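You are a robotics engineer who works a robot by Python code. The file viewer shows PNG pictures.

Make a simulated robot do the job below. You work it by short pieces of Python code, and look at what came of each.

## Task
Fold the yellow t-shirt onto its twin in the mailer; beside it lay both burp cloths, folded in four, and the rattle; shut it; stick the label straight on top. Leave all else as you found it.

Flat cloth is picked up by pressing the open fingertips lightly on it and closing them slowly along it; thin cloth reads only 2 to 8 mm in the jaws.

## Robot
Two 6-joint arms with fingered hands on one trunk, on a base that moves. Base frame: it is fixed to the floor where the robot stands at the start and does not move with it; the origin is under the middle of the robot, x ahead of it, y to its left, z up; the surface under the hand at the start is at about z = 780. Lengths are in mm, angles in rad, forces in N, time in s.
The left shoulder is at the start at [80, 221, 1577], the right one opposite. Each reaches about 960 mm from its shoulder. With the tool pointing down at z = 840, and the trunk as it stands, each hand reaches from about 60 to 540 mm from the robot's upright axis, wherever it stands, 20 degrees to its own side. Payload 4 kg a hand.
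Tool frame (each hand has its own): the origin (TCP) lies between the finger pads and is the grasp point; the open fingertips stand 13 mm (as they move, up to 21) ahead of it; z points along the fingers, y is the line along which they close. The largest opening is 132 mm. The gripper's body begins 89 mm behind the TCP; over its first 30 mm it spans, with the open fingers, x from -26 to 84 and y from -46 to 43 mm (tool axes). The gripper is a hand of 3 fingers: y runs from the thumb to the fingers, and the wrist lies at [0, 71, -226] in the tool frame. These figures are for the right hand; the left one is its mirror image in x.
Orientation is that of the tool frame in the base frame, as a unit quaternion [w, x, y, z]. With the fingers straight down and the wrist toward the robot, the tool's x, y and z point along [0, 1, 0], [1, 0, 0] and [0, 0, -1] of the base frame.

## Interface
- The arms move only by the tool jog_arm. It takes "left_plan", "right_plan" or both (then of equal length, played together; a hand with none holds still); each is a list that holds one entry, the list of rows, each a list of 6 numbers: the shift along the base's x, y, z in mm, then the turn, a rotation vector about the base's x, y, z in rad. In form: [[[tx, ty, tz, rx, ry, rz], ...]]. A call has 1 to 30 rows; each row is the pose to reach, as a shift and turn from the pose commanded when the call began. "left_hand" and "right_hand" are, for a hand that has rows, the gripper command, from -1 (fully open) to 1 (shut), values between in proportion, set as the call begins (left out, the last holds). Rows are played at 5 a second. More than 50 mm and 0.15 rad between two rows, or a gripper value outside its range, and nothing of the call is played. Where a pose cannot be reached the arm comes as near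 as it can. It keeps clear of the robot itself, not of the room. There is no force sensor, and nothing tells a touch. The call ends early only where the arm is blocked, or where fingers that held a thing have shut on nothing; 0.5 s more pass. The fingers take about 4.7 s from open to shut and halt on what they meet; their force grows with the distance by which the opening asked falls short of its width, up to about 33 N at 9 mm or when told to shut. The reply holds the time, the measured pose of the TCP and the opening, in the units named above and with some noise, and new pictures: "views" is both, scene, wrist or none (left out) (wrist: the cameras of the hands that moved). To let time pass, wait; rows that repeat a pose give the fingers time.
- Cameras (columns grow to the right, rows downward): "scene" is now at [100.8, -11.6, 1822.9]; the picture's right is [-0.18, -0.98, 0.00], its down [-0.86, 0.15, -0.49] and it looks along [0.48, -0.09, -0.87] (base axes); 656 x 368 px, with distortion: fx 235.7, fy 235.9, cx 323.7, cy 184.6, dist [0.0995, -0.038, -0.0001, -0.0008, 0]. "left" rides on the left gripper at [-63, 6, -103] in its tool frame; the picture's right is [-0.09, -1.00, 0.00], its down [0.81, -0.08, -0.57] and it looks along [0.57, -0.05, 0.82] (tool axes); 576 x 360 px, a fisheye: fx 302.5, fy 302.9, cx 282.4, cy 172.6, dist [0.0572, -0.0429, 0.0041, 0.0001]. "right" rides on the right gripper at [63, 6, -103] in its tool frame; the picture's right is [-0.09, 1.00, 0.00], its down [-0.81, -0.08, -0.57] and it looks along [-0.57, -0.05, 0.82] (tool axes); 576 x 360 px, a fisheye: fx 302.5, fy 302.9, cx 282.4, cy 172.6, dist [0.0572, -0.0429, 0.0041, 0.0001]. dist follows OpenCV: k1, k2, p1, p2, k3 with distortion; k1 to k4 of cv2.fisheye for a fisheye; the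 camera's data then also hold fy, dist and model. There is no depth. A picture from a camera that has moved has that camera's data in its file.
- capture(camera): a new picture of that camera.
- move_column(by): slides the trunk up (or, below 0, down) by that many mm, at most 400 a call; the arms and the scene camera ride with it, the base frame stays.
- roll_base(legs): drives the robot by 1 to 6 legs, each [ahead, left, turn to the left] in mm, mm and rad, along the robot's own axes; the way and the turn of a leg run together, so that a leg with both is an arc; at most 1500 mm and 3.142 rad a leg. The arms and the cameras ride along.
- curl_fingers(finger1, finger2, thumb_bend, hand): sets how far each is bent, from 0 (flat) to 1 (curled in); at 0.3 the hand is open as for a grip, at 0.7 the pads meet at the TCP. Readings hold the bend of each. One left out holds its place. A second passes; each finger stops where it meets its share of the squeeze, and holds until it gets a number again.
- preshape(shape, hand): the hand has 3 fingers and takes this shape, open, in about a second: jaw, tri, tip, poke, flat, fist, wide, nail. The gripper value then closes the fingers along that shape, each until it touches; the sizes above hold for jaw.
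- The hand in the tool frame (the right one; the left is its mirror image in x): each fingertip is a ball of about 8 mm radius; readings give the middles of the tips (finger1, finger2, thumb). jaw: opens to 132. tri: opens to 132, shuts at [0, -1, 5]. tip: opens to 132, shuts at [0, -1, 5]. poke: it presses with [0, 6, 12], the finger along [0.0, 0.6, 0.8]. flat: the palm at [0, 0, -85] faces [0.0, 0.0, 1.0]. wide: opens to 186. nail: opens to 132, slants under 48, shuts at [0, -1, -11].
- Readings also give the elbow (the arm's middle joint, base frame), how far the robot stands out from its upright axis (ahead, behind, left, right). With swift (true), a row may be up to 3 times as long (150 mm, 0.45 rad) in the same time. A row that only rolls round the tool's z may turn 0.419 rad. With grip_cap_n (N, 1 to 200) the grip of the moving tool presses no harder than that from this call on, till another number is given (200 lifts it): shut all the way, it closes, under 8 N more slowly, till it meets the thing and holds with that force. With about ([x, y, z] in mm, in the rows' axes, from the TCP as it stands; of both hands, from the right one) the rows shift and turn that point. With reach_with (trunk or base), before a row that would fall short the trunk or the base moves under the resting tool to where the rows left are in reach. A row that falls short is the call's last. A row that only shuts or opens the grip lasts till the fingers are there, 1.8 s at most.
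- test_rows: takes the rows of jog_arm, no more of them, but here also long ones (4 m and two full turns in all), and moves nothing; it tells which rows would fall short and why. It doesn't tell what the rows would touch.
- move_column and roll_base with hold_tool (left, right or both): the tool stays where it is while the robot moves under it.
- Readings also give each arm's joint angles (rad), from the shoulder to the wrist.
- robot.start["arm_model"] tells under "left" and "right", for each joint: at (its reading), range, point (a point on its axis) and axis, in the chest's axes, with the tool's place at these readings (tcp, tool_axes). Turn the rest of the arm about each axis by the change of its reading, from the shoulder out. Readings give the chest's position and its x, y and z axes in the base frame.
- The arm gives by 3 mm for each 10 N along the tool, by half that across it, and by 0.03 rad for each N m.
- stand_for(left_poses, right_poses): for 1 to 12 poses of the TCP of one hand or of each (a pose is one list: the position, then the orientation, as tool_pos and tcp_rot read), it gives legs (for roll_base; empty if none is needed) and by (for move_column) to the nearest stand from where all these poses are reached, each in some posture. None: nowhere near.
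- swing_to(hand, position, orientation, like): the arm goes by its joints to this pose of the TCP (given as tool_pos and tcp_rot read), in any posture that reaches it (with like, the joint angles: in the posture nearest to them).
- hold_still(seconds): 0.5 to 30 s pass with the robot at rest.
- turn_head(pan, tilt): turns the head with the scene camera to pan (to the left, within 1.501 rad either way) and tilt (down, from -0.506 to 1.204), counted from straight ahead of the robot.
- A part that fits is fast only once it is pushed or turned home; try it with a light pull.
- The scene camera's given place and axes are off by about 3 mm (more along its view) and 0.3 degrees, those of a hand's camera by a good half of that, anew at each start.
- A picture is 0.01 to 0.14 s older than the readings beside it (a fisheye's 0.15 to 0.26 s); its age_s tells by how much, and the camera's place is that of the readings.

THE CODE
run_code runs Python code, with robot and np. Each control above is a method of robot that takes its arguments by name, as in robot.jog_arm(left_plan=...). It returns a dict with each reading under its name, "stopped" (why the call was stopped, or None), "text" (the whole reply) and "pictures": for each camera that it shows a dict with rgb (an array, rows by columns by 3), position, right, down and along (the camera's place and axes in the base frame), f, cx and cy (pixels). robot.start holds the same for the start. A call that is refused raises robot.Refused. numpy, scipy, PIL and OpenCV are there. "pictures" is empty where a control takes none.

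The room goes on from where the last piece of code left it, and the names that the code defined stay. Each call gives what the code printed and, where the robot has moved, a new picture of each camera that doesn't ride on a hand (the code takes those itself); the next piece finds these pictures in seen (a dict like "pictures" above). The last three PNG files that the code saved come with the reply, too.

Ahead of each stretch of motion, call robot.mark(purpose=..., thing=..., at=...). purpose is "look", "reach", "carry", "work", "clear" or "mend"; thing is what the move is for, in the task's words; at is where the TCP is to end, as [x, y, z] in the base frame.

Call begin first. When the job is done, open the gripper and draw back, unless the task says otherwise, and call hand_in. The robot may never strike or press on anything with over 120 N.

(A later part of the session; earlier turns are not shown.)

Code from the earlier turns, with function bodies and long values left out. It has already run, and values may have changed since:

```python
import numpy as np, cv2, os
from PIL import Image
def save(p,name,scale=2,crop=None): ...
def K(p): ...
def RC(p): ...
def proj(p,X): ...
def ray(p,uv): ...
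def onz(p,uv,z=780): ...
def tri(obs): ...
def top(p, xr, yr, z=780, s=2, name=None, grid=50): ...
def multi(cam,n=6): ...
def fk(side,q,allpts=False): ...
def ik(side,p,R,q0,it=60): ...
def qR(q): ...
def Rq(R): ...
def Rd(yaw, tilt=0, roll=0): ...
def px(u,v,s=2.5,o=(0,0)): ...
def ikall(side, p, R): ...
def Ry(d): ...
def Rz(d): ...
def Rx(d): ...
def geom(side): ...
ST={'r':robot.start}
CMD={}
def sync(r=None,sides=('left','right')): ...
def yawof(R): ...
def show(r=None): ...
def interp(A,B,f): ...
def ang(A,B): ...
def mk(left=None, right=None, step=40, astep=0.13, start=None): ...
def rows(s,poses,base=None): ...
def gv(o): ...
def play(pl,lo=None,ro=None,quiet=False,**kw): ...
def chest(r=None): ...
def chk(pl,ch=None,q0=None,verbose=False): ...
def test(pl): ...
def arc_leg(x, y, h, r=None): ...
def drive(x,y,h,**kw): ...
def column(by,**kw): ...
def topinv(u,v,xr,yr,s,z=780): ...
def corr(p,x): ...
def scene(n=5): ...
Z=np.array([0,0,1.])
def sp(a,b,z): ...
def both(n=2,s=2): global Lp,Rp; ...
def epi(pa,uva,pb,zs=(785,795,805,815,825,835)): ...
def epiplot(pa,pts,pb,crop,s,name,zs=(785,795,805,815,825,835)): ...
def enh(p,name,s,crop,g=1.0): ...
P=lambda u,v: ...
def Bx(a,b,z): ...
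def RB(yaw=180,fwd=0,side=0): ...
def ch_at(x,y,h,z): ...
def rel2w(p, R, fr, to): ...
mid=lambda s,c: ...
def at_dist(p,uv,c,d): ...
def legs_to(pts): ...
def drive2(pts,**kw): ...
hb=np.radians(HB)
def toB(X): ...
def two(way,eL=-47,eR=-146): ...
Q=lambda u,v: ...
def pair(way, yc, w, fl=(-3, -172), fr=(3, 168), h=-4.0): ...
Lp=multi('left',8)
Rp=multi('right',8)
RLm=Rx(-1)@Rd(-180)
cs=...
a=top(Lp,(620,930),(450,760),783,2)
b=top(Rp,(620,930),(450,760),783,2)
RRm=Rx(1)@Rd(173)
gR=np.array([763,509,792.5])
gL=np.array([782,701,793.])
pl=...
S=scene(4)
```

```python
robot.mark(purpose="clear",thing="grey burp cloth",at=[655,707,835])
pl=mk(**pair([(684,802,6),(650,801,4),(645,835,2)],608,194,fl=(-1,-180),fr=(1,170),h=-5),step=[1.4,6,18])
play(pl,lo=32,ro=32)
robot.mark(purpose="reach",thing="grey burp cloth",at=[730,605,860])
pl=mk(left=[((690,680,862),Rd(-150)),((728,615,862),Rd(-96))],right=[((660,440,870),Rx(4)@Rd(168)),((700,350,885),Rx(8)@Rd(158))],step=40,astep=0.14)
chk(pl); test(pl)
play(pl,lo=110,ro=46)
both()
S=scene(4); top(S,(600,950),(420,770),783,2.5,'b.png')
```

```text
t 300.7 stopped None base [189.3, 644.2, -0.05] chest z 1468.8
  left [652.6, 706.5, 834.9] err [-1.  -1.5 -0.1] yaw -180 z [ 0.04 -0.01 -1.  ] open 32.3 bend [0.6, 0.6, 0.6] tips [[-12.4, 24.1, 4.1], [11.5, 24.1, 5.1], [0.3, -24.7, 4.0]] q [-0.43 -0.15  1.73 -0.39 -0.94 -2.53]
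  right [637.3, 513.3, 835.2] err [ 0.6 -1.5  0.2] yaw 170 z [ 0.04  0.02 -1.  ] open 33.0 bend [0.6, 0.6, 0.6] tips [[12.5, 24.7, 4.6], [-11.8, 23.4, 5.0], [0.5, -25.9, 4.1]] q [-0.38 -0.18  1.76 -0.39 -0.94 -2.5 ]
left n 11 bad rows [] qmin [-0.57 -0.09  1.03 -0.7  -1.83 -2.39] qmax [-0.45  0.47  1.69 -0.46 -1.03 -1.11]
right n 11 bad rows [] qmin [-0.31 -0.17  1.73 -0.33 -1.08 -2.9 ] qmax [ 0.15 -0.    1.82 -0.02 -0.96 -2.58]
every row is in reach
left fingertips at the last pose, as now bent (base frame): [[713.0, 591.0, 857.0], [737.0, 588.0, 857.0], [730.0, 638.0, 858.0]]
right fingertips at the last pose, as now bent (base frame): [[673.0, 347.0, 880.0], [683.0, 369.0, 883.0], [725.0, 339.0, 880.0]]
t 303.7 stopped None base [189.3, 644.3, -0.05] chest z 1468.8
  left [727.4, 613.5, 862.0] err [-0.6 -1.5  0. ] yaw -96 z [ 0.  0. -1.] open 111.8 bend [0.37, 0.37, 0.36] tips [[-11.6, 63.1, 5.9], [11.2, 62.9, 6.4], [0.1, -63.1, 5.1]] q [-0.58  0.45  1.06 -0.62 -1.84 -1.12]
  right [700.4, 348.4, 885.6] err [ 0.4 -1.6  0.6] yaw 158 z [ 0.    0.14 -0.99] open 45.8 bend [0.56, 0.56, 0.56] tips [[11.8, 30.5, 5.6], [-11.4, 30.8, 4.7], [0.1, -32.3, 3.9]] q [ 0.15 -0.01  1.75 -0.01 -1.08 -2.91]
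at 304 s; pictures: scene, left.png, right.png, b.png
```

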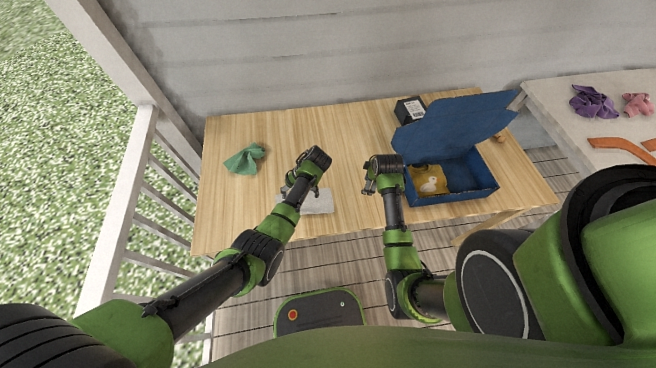

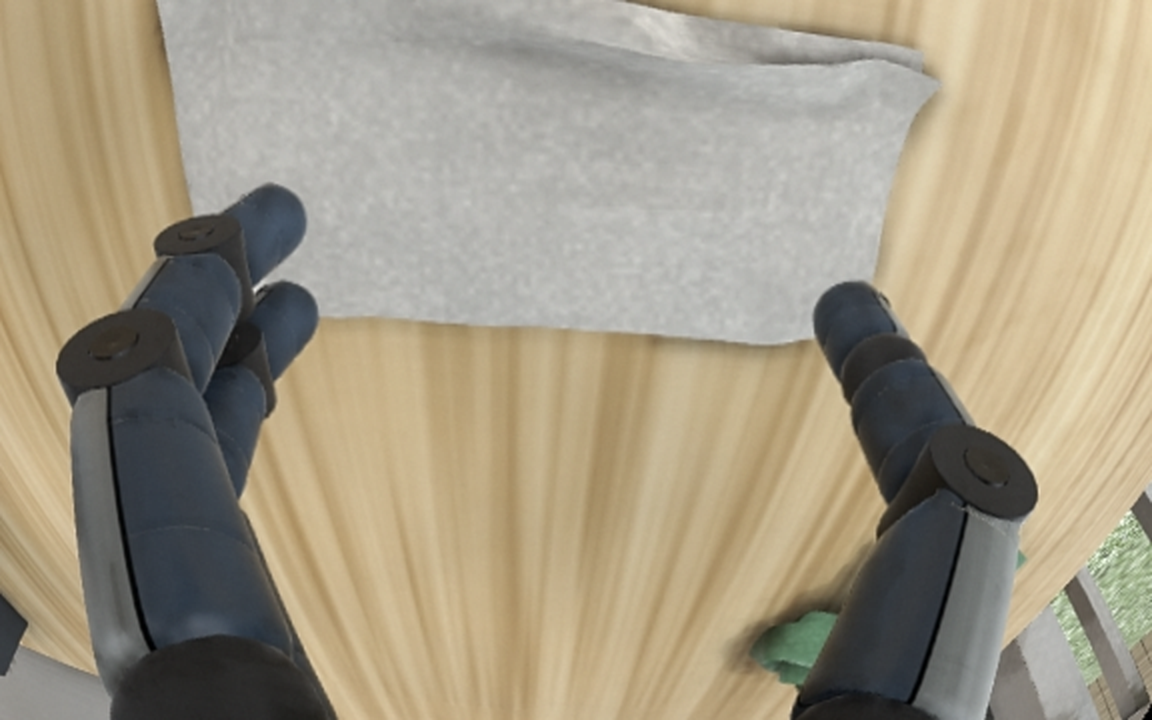

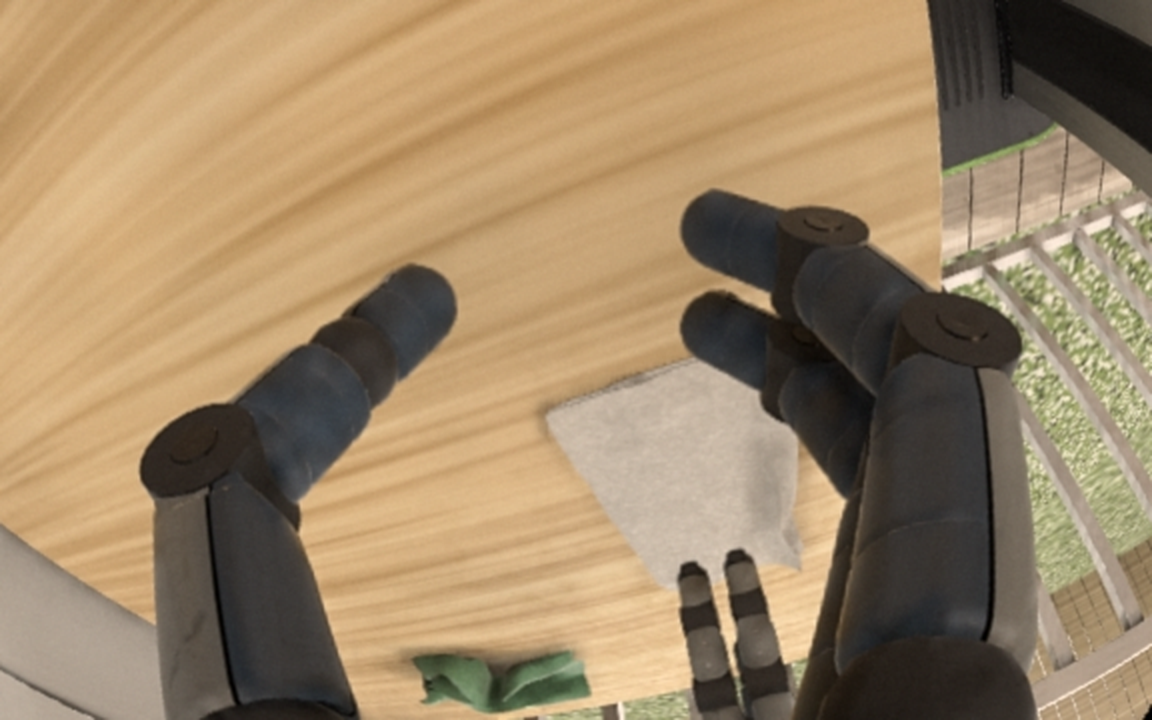

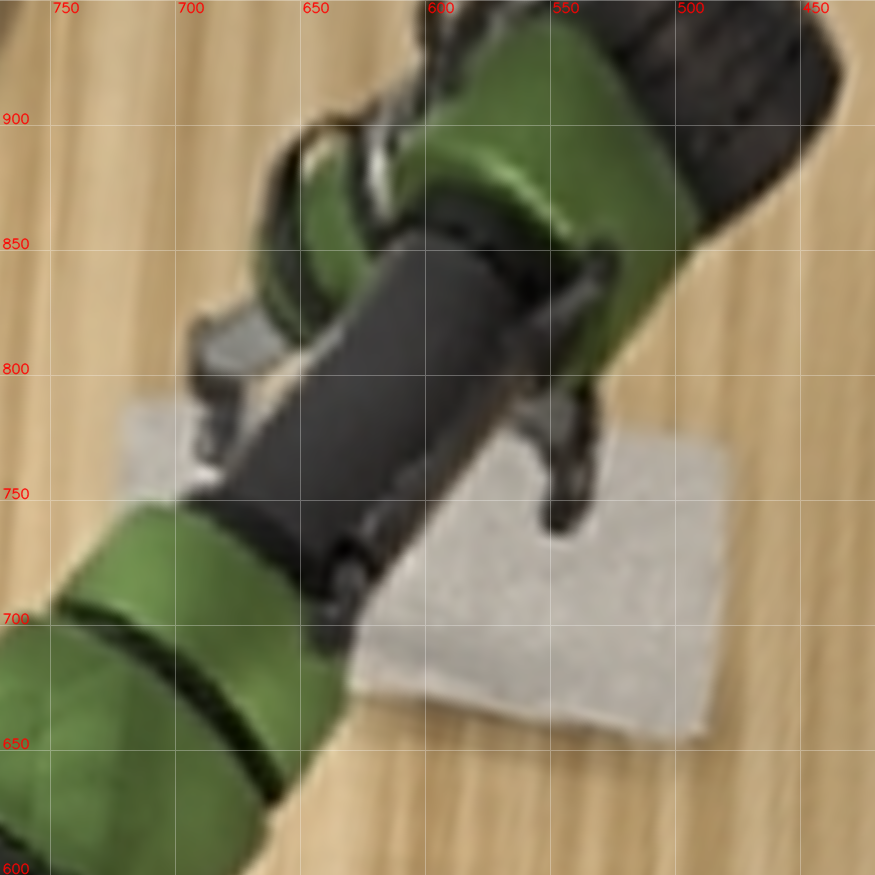

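```python
c0=np.array([726,606,795.])
pl=mk(left=[(c0+Z*25,Rd(-96)),(c0,Rd(-96))],step=[30,12]); chk(pl); play(pl)
robot.mark(purpose="work",thing="grey burp cloth",at=[790,600,795])
pl=mk(left=[((790,600,794.5),Rd(-184))],step=10,astep=0.11); chk(pl); play(pl)
both()
RL=Rx(-10)@Rd(-184); RR=Rx(10)@Rd(174)
robot.mark(purpose="reach",thing="grey burp cloth",at=[792,642,850])
pl=mk(left=[((790,606,825),Rd(-184)),((792,660,862),RL)],right=[((730,410,880),Rx(8)@Rd(163)),((784,535,862),RR)],step=35)
chk(pl); test(pl); play(pl,lo=46)
both()
S=scene(4); top(S,(620,970),(420,770),783,2.5,'b.png')
```

```text
left n 5 bad rows [] qmin [-0.59  0.49  0.64 -0.6  -1.77 -1.06] qmax [-0.58  0.58  0.93 -0.59 -1.61 -0.94]
t 305.3 stopped None base [189.3, 644.2, -0.05] chest z 1468.8
  left [725.8, 603.8, 795.0] err [-0.2 -2.2  0. ] yaw -96 z [ 0.  0. -1.] open 111.8 bend [0.37, 0.37, 0.36] tips [[-11.6, 63.1, 5.9], [11.2, 62.9, 6.4], [0.2, -63.1, 4.6]] q [-0.6   0.56  0.68 -0.59 -1.63 -0.94]
  right [700.8, 348.2, 885.2] err [ 0.8 -1.8  0.2] yaw 158 z [ 0.    0.14 -0.99] open 45.8 bend [0.56, 0.56, 0.56] tips [[11.8, 30.5, 5.6], [-11.4, 30.8, 4.7], [0.1, -32.3, 3.9]] q [ 0.15 -0.01  1.75 -0.01 -1.08 -2.91]
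left n 14 bad rows [] qmin [-0.59  0.4   0.67 -0.73 -1.56 -2.45] qmax [-0.48  0.56  0.92 -0.44 -0.73 -1.03]
t 309.4 stopped None base [189.3, 644.2, -0.05] chest z 1468.8
  left [789.7, 598.4, 794.6] err [-0.3 -1.6  0.1] yaw 176 z [ 0.  0. -1.] open 103.8 bend [0.39, 0.39, 0.39] tips [[-11.7, 59.1, 4.8], [12.5, 59.8, 5.0], [-0.4, -59.8, 3.8]] q [-0.48  0.39  0.94 -0.44 -0.74 -2.44]
  right [700.6, 347.9, 885.5] err [ 0.6 -2.1  0.5] yaw 158 z [ 0.    0.14 -0.99] open 45.8 bend [0.56, 0.56, 0.56] tips [[11.8, 30.5, 5.6], [-11.4, 30.8, 4.7], [0.1, -32.3, 3.9]] q [ 0.15 -0.01  1.75 -0.01 -1.08 -2.91]
left n 6 bad rows [] qmin [-0.47  0.23  1.   -0.41 -0.87 -2.79] qmax [-0.29  0.38  1.36 -0.06 -0.78 -2.49]
right n 6 bad rows [] qmin [-0.23  0.02  1.39 -0.07 -1.06 -2.86] qmax [ 0.07  0.22  1.7  -0.04 -0.91 -2.76]
every row is in reach
left fingertips at the last pose, as now bent (base frame): [[734.0, 673.0, 854.0], [731.0, 650.0, 858.0], [852.0, 654.0, 859.0]]
right fingertips at the last pose, as now bent (base frame): [[752.0, 526.0, 856.0], [755.0, 549.0, 860.0], [816.0, 531.0, 858.0]]
t 312.0 stopped None base [189.3, 644.3, -0.05] chest z 1468.8
  left [792.5, 658.3, 861.6] err [ 0.5 -1.7 -0.4] yaw 176 z [ 0.   -0.17 -0.99] open 45.3 bend [0.56, 0.56, 0.56] tips [[-12.2, 31.2, 6.0], [12.3, 31.0, 4.8], [0.2, -31.6, 5.1]] q [-0.3   0.22  1.38 -0.07 -0.87 -2.78]
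  right [784.3, 533.8, 862.2] err [ 0.3 -1.2  0.2] yaw 174 z [-0.    0.18 -0.98] open 45.8 bend [0.56, 0.56, 0.56] tips [[11.8, 30.5, 5.6], [-11.4, 30.8, 4.7], [0.1, -32.3, 3.9]] q [-0.23  0.2   1.41 -0.06 -0.92 -2.77]
at 312 s; pictures: scene, left.png, right.png, b.png
```

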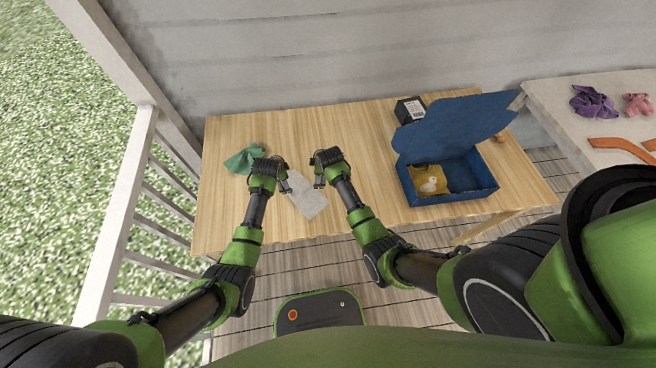

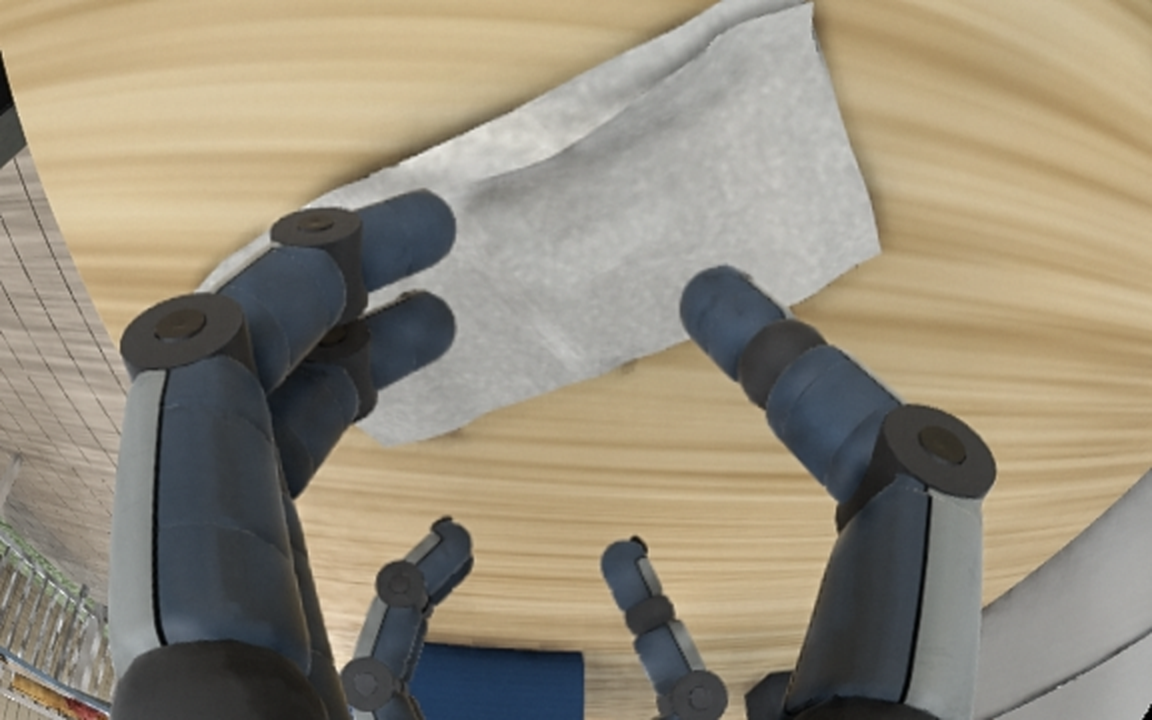

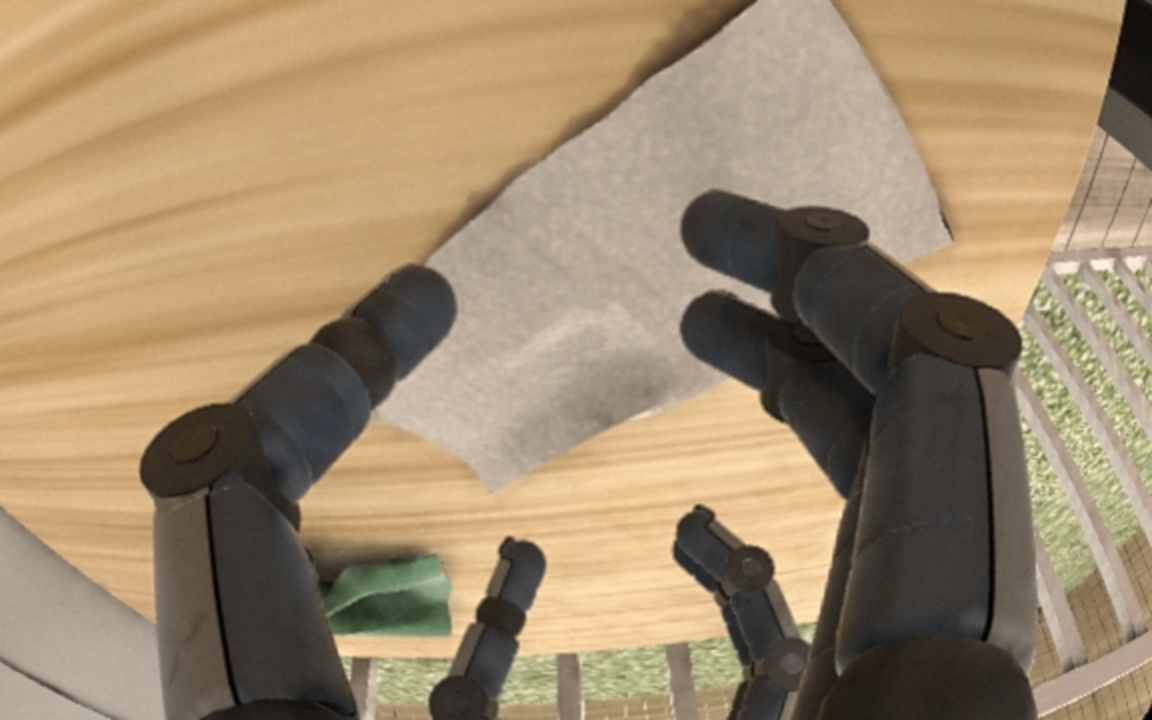

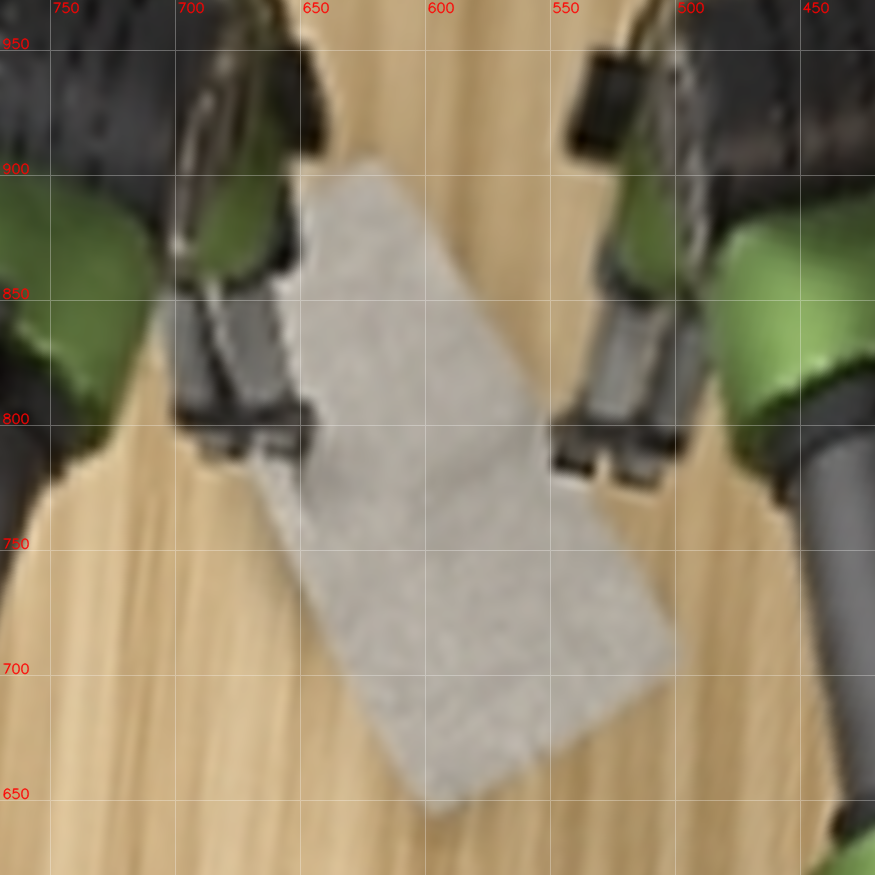

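```python
FLc=onz(Lp,[P(812,3)],788)[0]; FRc=onz(Lp,[P(880,252)],783)[0]; NLc=onz(Rp,[P(952,242)],785)[0]
print(FLc,onz(Rp,[P(493,492)],788),FRc,NLc,onz(Lp,[P(385,445)],783))
a=top(Lp,(620,930),(470,760),785,2); b=top(Rp,(620,930),(470,760),785,2)
Image.fromarray(np.hstack([a,b])).save('b.png')
```

```text
[857.5 706.9 788. ] [[855.4 711.8 788. ]] [908.1 622.3 783. ] [643.1 597.3 785. ] [[708.  501.3 783. ]]
at 312 s; pictures: b.png
```

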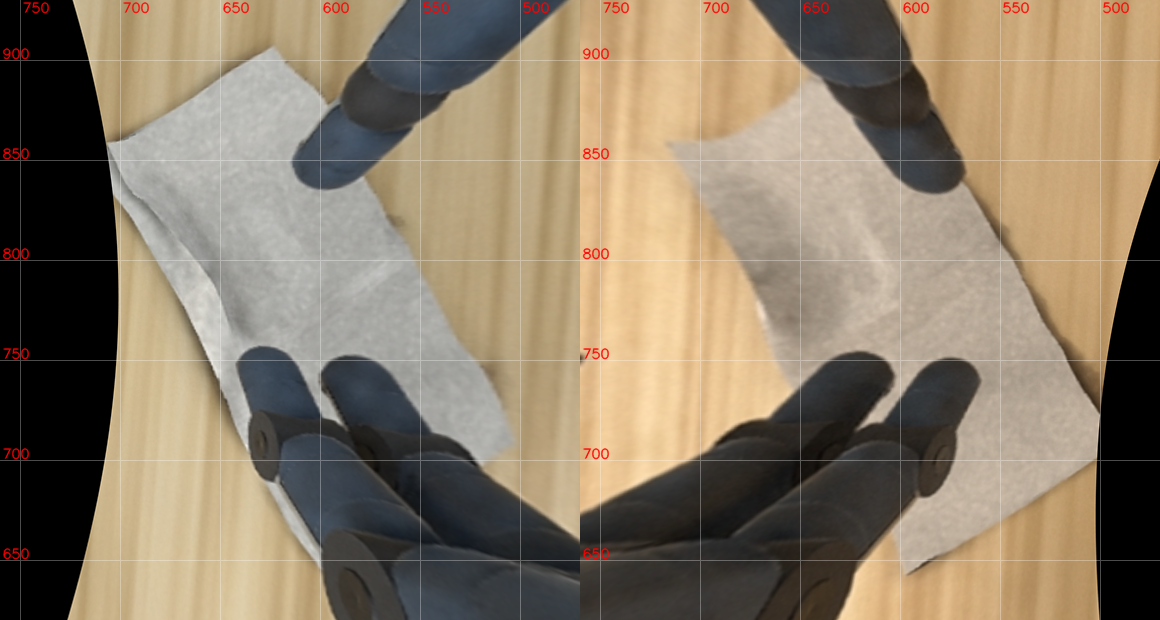

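```python
Ra=Rz(30)@Rx(-8)@Rd(180); Rb=Rz(-4)@Rx(-8)@Rd(180)
a0=np.array([760,637,794.])
pl=mk(left=[(a0+[-3,5,30],Ra),(a0,Ra)],step=[25,12],astep=0.14); chk(pl); test(pl); play(pl)
robot.mark(purpose="work",thing="grey burp cloth",at=[785,640,794])
pl=mk(left=[((785,640,794),Rb)],step=8,astep=0.09); chk(pl); play(pl)
both()
S=scene(4); top(S,(620,970),(420,770),783,2.5,'b.png')
```

```text
left n 8 bad rows [] qmin [-0.47  0.21  1.13 -0.64 -1.08 -2.59] qmax [-0.33  0.26  1.36 -0.2  -0.88 -1.8 ]
every row is in reach
left fingertips at the last pose, as now bent (base frame): [[728.0, 630.0, 786.0], [739.0, 609.0, 791.0], [788.0, 651.0, 790.0]]
t 314.2 stopped None base [189.3, 644.3, -0.05] chest z 1468.9
  left [759.5, 635.1, 796.4] err [-0.5 -1.9  2.4] yaw -150 z [ 0.07 -0.12 -0.99] open 45.5 bend [0.57, 0.56, 0.56] tips [[-11.8, 30.9, 4.8], [12.3, 31.0, 4.8], [0.2, -31.6, 5.1]] q [-0.48  0.25  1.15 -0.64 -1.01 -1.8 ]
  right [783.7, 533.8, 862.5] err [-0.3 -1.2  0.5] yaw 174 z [-0.    0.18 -0.98] open 45.8 bend [0.56, 0.56, 0.56] tips [[11.8, 30.5, 5.6], [-11.4, 30.8, 4.7], [0.1, -32.3, 3.9]] q [-0.23  0.21  1.41 -0.06 -0.92 -2.77]
left n 7 bad rows [] qmin [-0.46  0.26  1.08 -0.6  -0.94 -2.67] qmax [-0.35  0.29  1.13 -0.17 -0.68 -1.89]
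t 316.3 stopped None base [189.3, 644.3, -0.05] chest z 1468.8
  left [785.6, 637.5, 796.4] err [ 0.6 -2.5  2.4] yaw 176 z [-0.01 -0.14 -0.99] open 45.5 bend [0.56, 0.56, 0.56] tips [[-11.8, 30.9, 4.8], [12.3, 31.0, 4.8], [0.2, -31.6, 5.1]] q [-0.36  0.28  1.11 -0.18 -0.7  -2.66]
  right [784.1, 533.7, 862.4] err [ 0.1 -1.3  0.4] yaw 174 z [-0.    0.18 -0.98] open 45.8 bend [0.56, 0.56, 0.56] tips [[11.8, 30.5, 5.6], [-11.4, 30.8, 4.7], [0.1, -32.3, 3.9]] q [-0.23  0.21  1.41 -0.06 -0.92 -2.77]
at 316 s; pictures: scene, left.png, right.png, b.png
```

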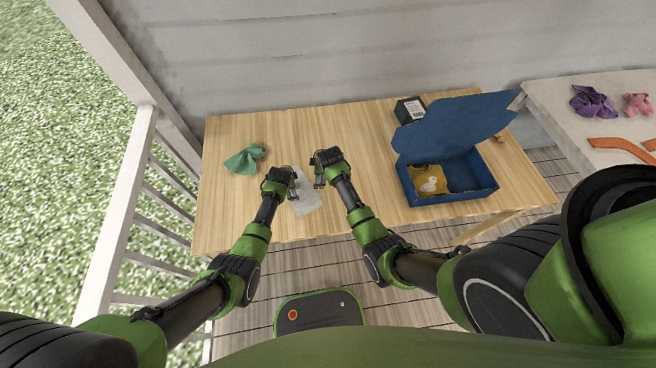

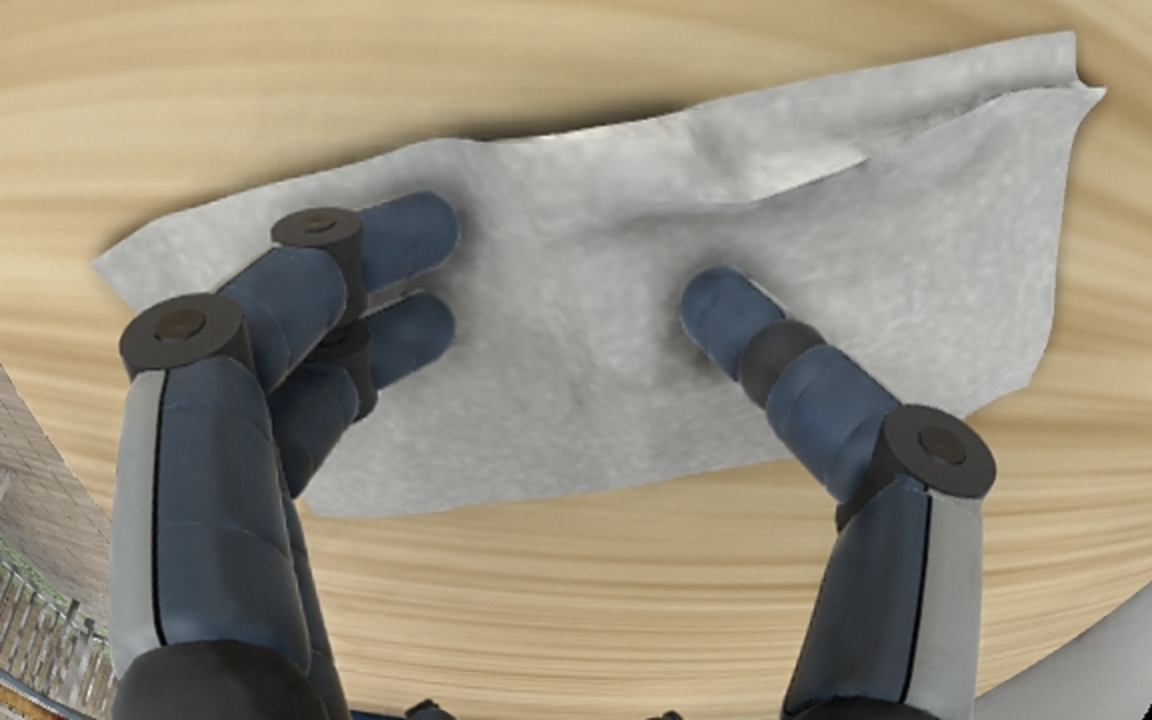

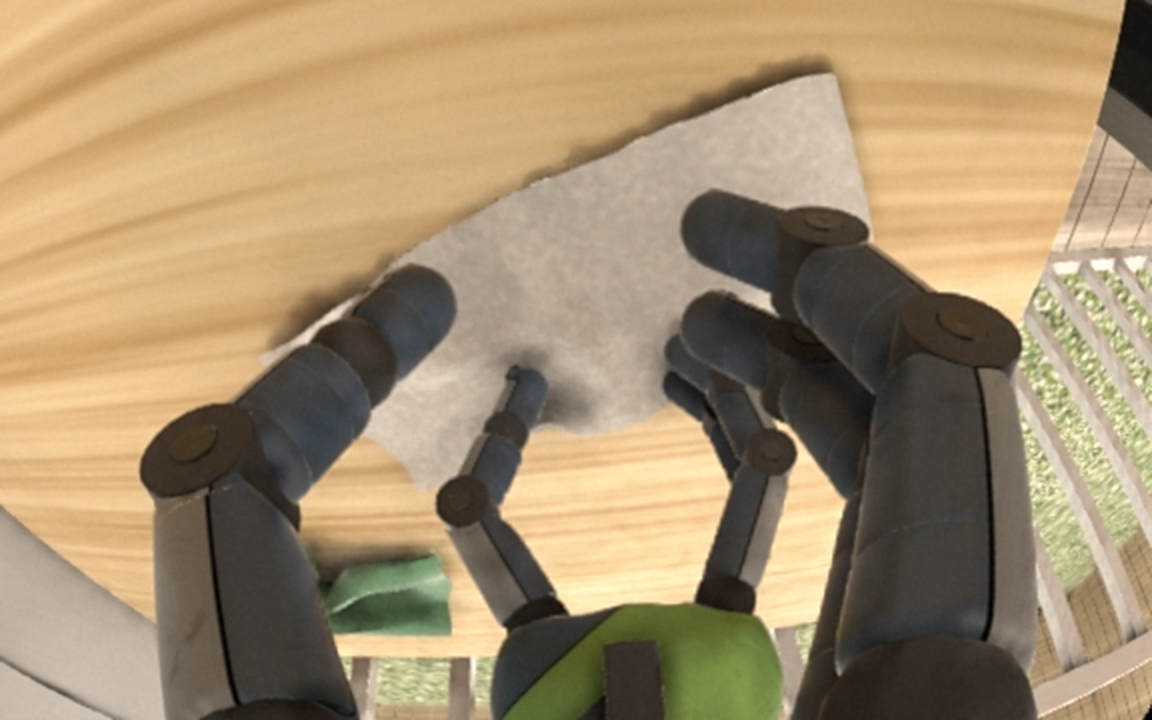

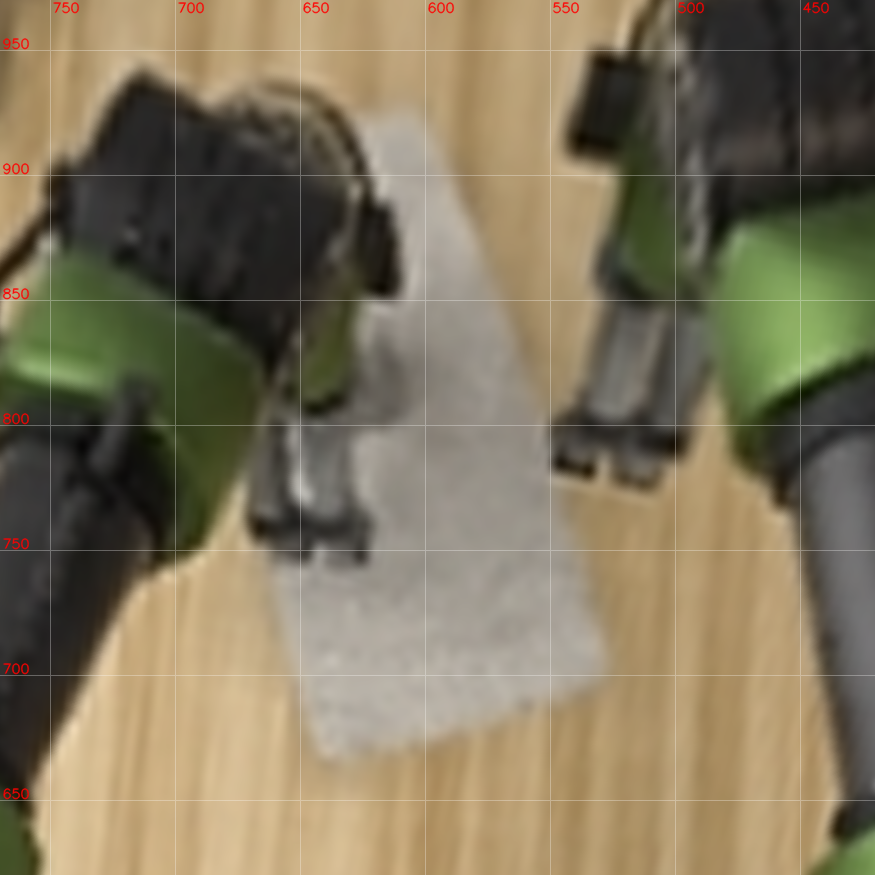

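```python
NL=np.array([665,640.]);FLc=onz(Lp,[P(1090,60)],790)[0][:2];NR=onz(Rp,[P(833,73)],783)[0][:2];FR=onz(Rp,[P(260,360)],783)[0][:2]
print(onz(Lp,[P(93,264)],785),FLc,NR,FR)
RL=Rz(15)@Rx(-8)@Ry(2)@Rd(180); RR=Rz(15)@Rx(8)@Ry(2)@Rd(172)
gL=np.array([784.5,658,793.5]); gR=np.array([806.5,582,793.5])
robot.mark(purpose="reach",thing="grey burp cloth",at=[float(v) for v in gR])
pl=mk(left=[((785,642,812),Rb),(gL+[0,0,16],RL),(gL,RL)],right=[((795,555,845),Rz(8)@Rx(9)@Rd(172)),(gR+[0,-3,22],RR),(gR,RR)],step=[20,20,10])
chk(pl); test(pl)
```

```text
[[665.2 641.7 785. ]] [886.3 703.1] [698.8 525.5] [927.7 600.3]
left n 8 bad rows [] qmin [-0.36  0.27  1.09 -0.42 -0.86 -2.69] qmax [-0.35  0.29  1.17 -0.15 -0.71 -2.22]
right n 8 bad rows [] qmin [-0.3   0.25  0.91 -0.04 -0.88 -2.99] qmax [-0.25  0.41  1.33  0.04 -0.67 -2.81]
every row is in reach
left fingertips at the last pose, as now bent (base frame): [[752.0, 660.0, 788.0], [757.0, 636.0, 791.0], [815.0, 664.0, 789.0]]
right fingertips at the last pose, as now bent (base frame): [[777.0, 565.0, 789.0], [775.0, 589.0, 792.0], [838.0, 585.0, 788.0]]
at 316 s; pictures: scene
```

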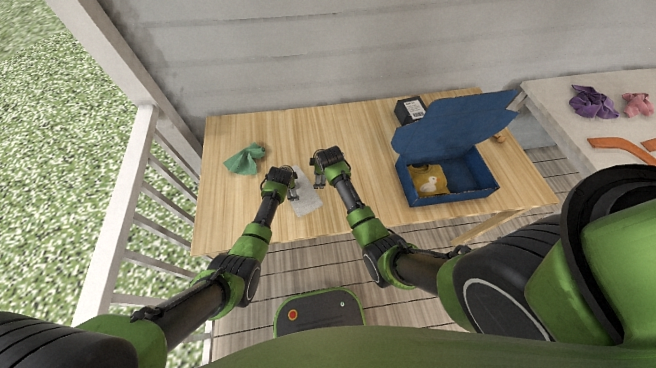

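```python
RR=Rz(15)@Rx(8)@Ry(2)@Rd(170)
gL=np.array([781.5,659,793.]); gR=np.array([807.5,580,793.])
pl=mk(left=[((785,642,812),Rb),(gL+[0,0,16],RL),(gL,RL)],right=[((795,555,845),Rz(8)@Rx(9)@Rd(172)),(gR+[0,-3,22],RR),(gR,RR)],step=[20,20,10])
play(pl)
both()
robot.mark(purpose="work",thing="grey burp cloth",at=[800,620,930])
play({'left':[(gL,RL)]*9,'right':[(gR,RR)]*9},lo=0,ro=0)
pl=mk(left=[(gL+Z*20,RL),(gL+[0,0,65],RL)],right=[(gR+Z*20,RR),(gR+[0,0,65],RR)],step=[10,22])
play(pl)
both()
```

```text
STOP time: 317.3
left_tool_pos: [784.4, 644.4, 811.0]
left_tcp_rot: [0.05, 0.709, -0.702, 0.049]
left_opening: 45.3
left_shape: jaw
left_bend: [0.56, 0.56, 0.56]
left_fingertips: [[-11.8, 30.9, 4.8], [12.3, 31.0, 4.8], [0.2, -31.6, 5.1]]
left_joint angles: [-0.36, 0.253, 0.0, 1.196, -0.237, -0.77, -2.56]
left_elbow: [404.0, 808.0, 1115.0]
right_tool_pos: [798.5, 559.2, 838.2]
right_tcp_rot: [-0.041, 0.712, -0.698, -0.063]
right_opening: 45.8
right_shape: jaw
right_bend: [0.56, 0.56, 0.56]
right_fingertips: [[11.8, 30.5, 5.6], [-11.4, 30.8, 4.7], [0.1, -32.3, 3.9]]
right_joint angles: [-0.271, 0.284, 0.0, 1.236, -0.021, -0.838, -2.875]
right_elbow: [401.0, 450.0, 1120.0]
left joints allow a turn a
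t 317.3 stopped stopped in row 3 (left hand): the held thing left the tool; the commanded pose is now the measured one base [189.4, 644.3, -0.05] chest z 1468.8
  left [784.4, 644.4, 811.0] err [0. 0. 0.] yaw -179 z [-0.   -0.14 -0.99] open 45.3 bend [0.56, 0.56, 0.56] tips [[-11.8, 30.9, 4.8], [12.3, 31.0, 4.8], [0.2, -31.6, 5.1]] q [-0.36  0.25  1.2  -0.24 -0.77 -2.56]
  right [798.5, 559.2, 838.2] err [0. 0. 0.] yaw -179 z [-0.03  0.15 -0.99] open 45.8 bend [0.56, 0.56, 0.56] tips [[11.8, 30.5, 5.6], [-11.4, 30.8, 4.7], [0.1, -32.3, 3.9]] q [-0.27  0.28  1.24 -0.02 -0.84 -2.88]
Traceback (most recent call last):
  File "code110", line 7, in <module>
    play({'left':[(gL,RL)]*9,'right':[(gR,RR)]*9},lo=0,ro=0)
    ~~~~^^^^^^^^^^^^^^^^^^^^^^^^^^^^^^^^^^^^^^^^^^^^^^^^^^^^
  File "code7", line 41, in play
    r=robot.jog_arm(**a,**kw); ST['r']=r
Refused: row 1 steps farther than a row can; nothing moved
at 317 s; pictures: scene, left.png, right.png
```

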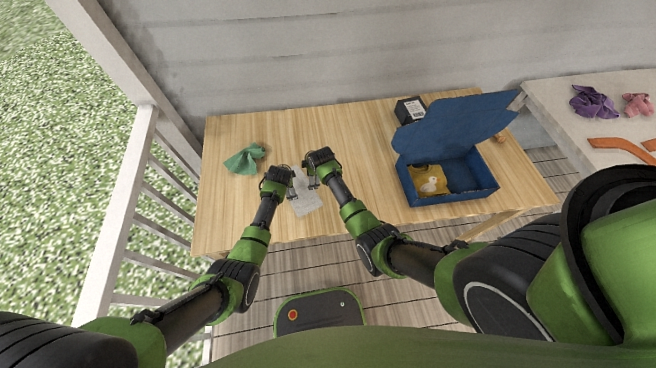

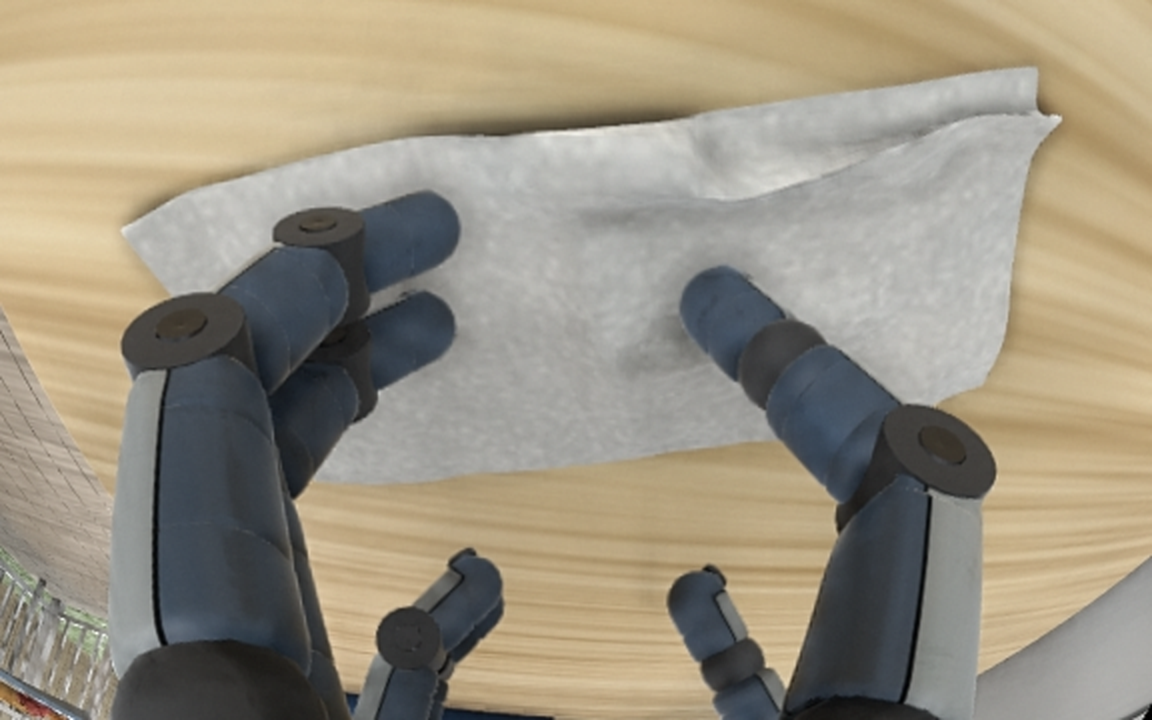

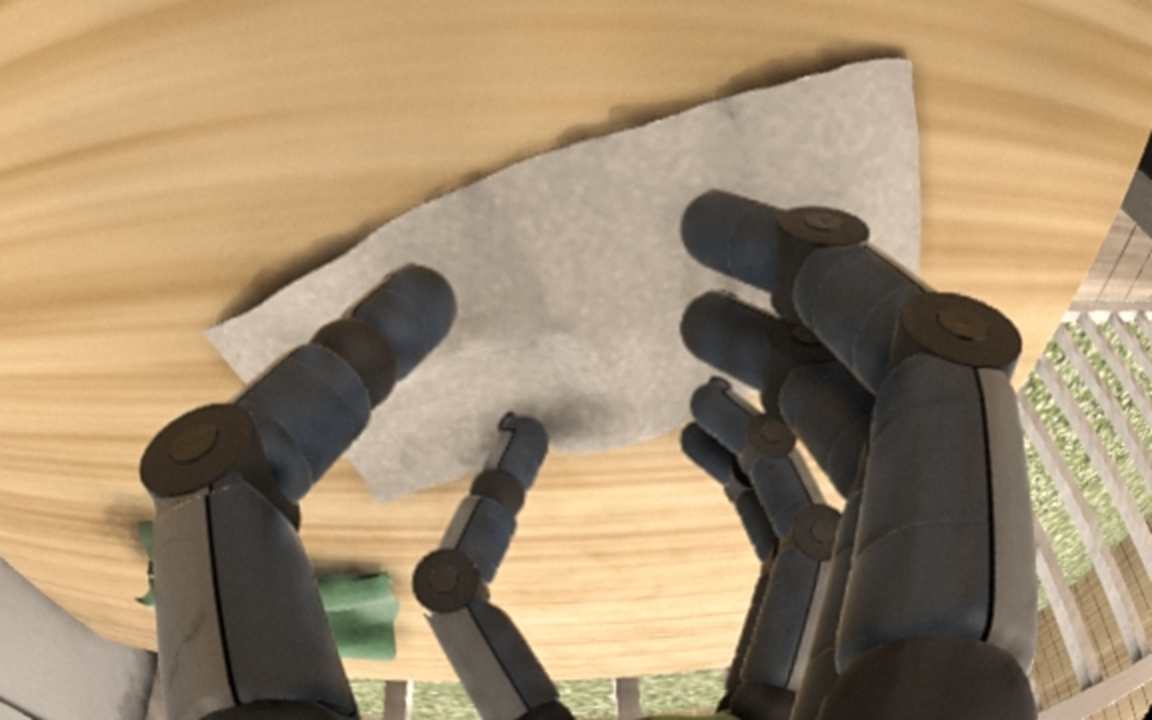

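```python
_play=play
class Stop(Exception): pass
def play(pl,lo=None,ro=None,quiet=False,soft=False,**kw):
    r=_play(pl,lo=lo,ro=ro,quiet=quiet,**kw)
    if r['stopped']: sync(r,list(pl))
    if not soft and (r['stopped'] or any(np.linalg.norm(CMD[s][0]-pl[s][-1][0])>1e-6 for s in pl)): raise Stop(r['stopped'])
    return r
robot.mark(purpose="reach",thing="grey burp cloth",at=[float(v) for v in gR])
pl=mk(left=[(gL+[0,0,16],RL),(gL,RL)],right=[(gR+[0,-3,20],RR),(gR,RR)],step=[20,10])
play(pl)
both()
robot.mark(purpose="work",thing="grey burp cloth",at=[800,620,930])
play({'left':[(gL,RL)]*9,'right':[(gR,RR)]*9},lo=0,ro=0)
pl=mk(left=[(gL+Z*20,RL),(gL+[0,0,65],RL)],right=[(gR+Z*20,RR),(gR+[0,0,65],RR)],step=[10,22])
play(pl)
both()
```

```text
t 318.8 stopped None base [189.3, 644.2, -0.05] chest z 1469.1
  left [781.7, 659.1, 796.1] err [0.2 0.1 3.1] yaw -165 z [ 0.01 -0.14 -0.99] open 45.3 bend [0.56, 0.56, 0.56] tips [[-11.8, 30.9, 4.8], [12.3, 31.0, 4.8], [0.2, -31.6, 5.1]] q [-0.37  0.26  1.14 -0.43 -0.83 -2.22]
  right [808.3, 579.7, 796.4] err [ 0.8 -0.3  3.4] yaw -175 z [-0.06  0.13 -0.99] open 45.5 bend [0.56, 0.56, 0.56] tips [[11.8, 30.5, 5.6], [-11.4, 30.8, 4.7], [-0.4, -31.4, 3.4]] q [-0.3   0.39  0.95 -0.   -0.69 -2.92]
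t 323.1 stopped None base [189.3, 644.2, -0.05] chest z 1468.9
  left [782.3, 657.2, 795.7] err [ 0.8 -1.8  2.7] yaw -165 z [ 0.   -0.15 -0.99] open 0.0 bend [0.72, 0.71, 0.7] tips [[-12.0, 3.2, 4.4], [12.2, 3.8, 6.2], [0.2, -7.4, 3.9]] q [-0.36  0.27  1.13 -0.42 -0.83 -2.22]
  right [807.5, 581.1, 795.8] err [0.  1.1 2.8] yaw -175 z [-0.07  0.13 -0.99] open 0.0 bend [0.72, 0.72, 0.71] tips [[11.8, 3.1, 4.4], [-12.3, 3.0, 6.7], [0.3, -8.8, 3.7]] q [-0.3   0.4   0.95  0.   -0.69 -2.92]
t 324.7 stopped None base [189.3, 644.3, -0.05] chest z 1468.8
  left [781.1, 658.0, 858.2] err [-0.4 -1.   0.2] yaw -165 z [ 0.   -0.15 -0.99] open 0.0 bend [0.72, 0.71, 0.7] tips [[-12.0, 3.2, 4.4], [12.2, 3.8, 6.2], [0.2, -7.4, 3.9]] q [-0.36  0.23  1.37 -0.36 -1.02 -2.32]
  right [807.2, 581.4, 858.2] err [-0.3  1.4  0.2] yaw -175 z [-0.07  0.13 -0.99] open 0.0 bend [0.72, 0.72, 0.71] tips [[11.8, 3.1, 4.4], [-12.3, 3.0, 6.7], [0.3, -8.8, 3.7]] q [-0.3   0.34  1.22  0.   -0.9  -2.92]
at 325 s; pictures: scene, left.png, right.png
```

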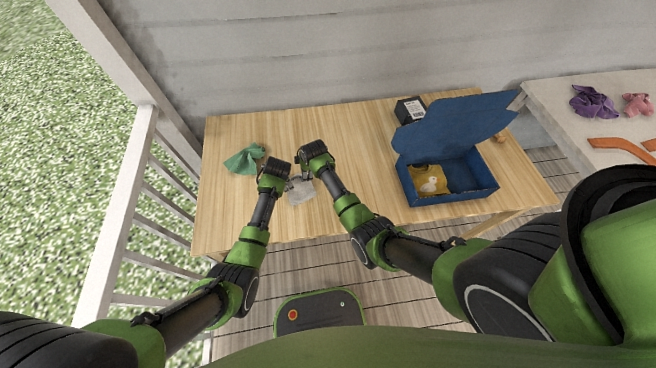

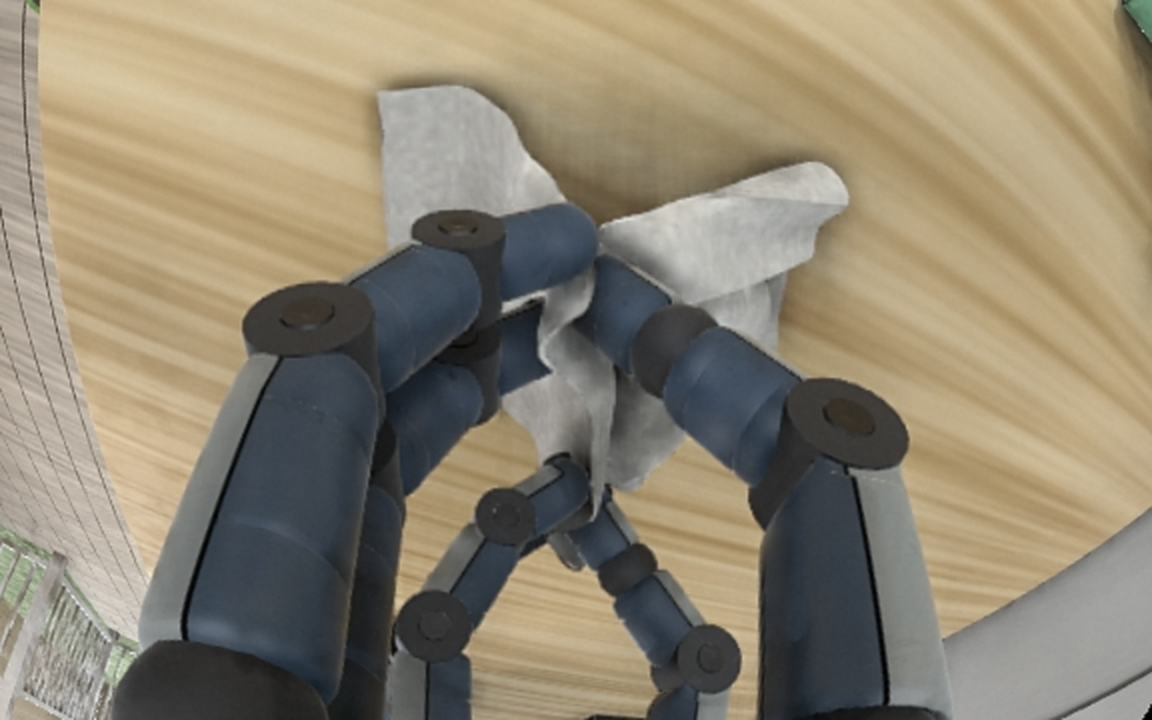

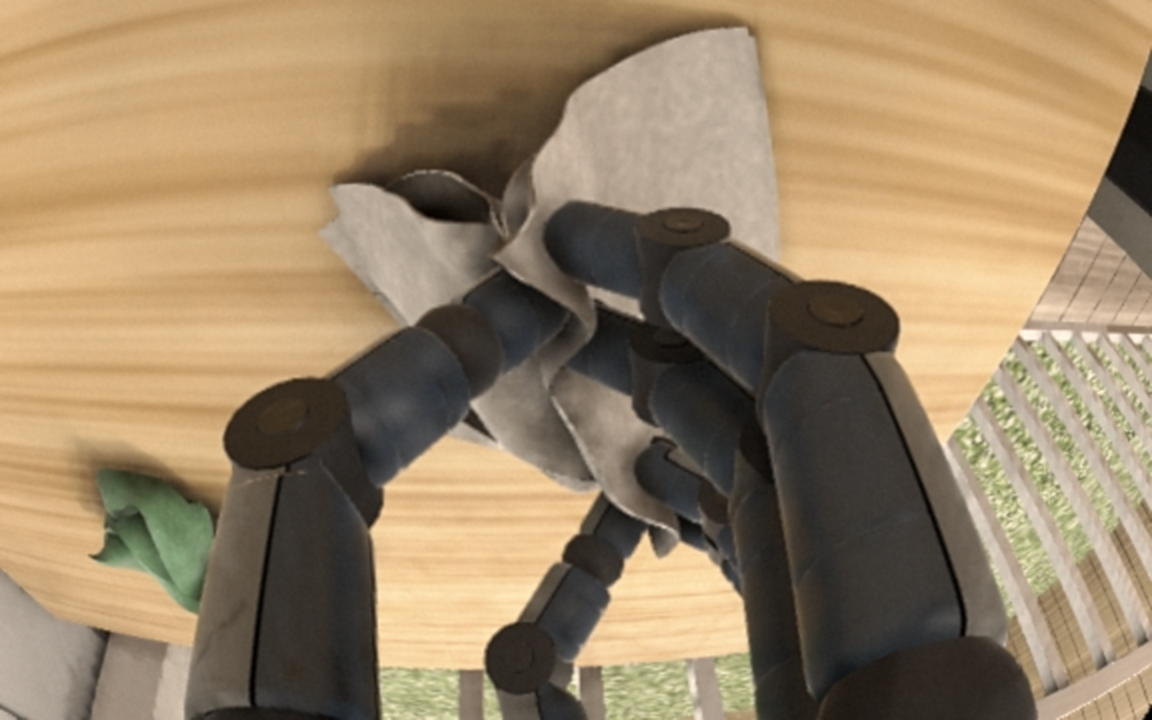

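```python
robot.mark(purpose="carry",thing="grey burp cloth",at=[float(v) for v in Bx(85,-280,820)])
B1=(200,60,hb); B0=ST['r']['robot x, y, heading']
def RBl(f,s=-12): return RB(-180,f,s)
def RBr(f,s=4): return RB(172,f,s)
cl=rel2w(Bx(95,-198,1015),RBl(20),B1,B0); cr=rel2w(Bx(95,-280,1015),RBr(20),B1,B0)
mid=lambda s,c:(CMD[s][0]*0.75+c[0]*0.25+Z*45, interp(CMD[s],c,0.35)[1])
pl=mk(left=[mid('left',cl),cl],right=[mid('right',cr),cr],step=28)
chk(pl); test(pl)
play(pl)
both()
S=scene(4); enh(S,'a.png',7,(270,130,400,240),0.5)
```

```text
left n 10 bad rows [] qmin [-0.72 -0.02  1.45 -0.59 -1.12 -2.38] qmax [-0.38  0.21  2.02 -0.36 -1.04 -2.28]
right n 10 bad rows [] qmin [-0.31 -0.23  1.33 -0.36 -1.07 -2.9 ] qmax [-0.29  0.3   2.23 -0.03 -0.95 -2.62]
every row is in reach
left fingertips at the last pose, as now bent (base frame): [[678.0, 575.0, 1008.0], [676.0, 551.0, 1011.0], [688.0, 564.0, 1014.0]]
right fingertips at the last pose, as now bent (base frame): [[671.0, 472.0, 1008.0], [676.0, 495.0, 1010.0], [683.0, 481.0, 1014.0]]
t 327.2 stopped None base [189.3, 644.2, -0.05] chest z 1468.8
  left [679.3, 563.7, 1015.0] err [ 0.2 -1.   0. ] yaw -179 z [ 0.33 -0.21 -0.92] open 0.0 bend [0.72, 0.71, 0.7] tips [[-12.0, 3.2, 4.4], [12.2, 3.8, 6.2], [0.2, -7.2, 3.7]] q [-0.73 -0.02  2.02 -0.59 -1.11 -2.28]
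  right [675.2, 483.2, 1015.9] err [0.2 0.4 0.9] yaw 167 z [ 0.35  0.05 -0.94] open 0.0 bend [0.72, 0.72, 0.71] tips [[11.8, 3.1, 4.4], [-12.3, 3.0, 6.7], [0.1, -8.1, 3.3]] q [-0.3  -0.23  2.24 -0.38 -1.02 -2.61]
at 329 s; pictures: scene, left.png, right.png, a.png
```

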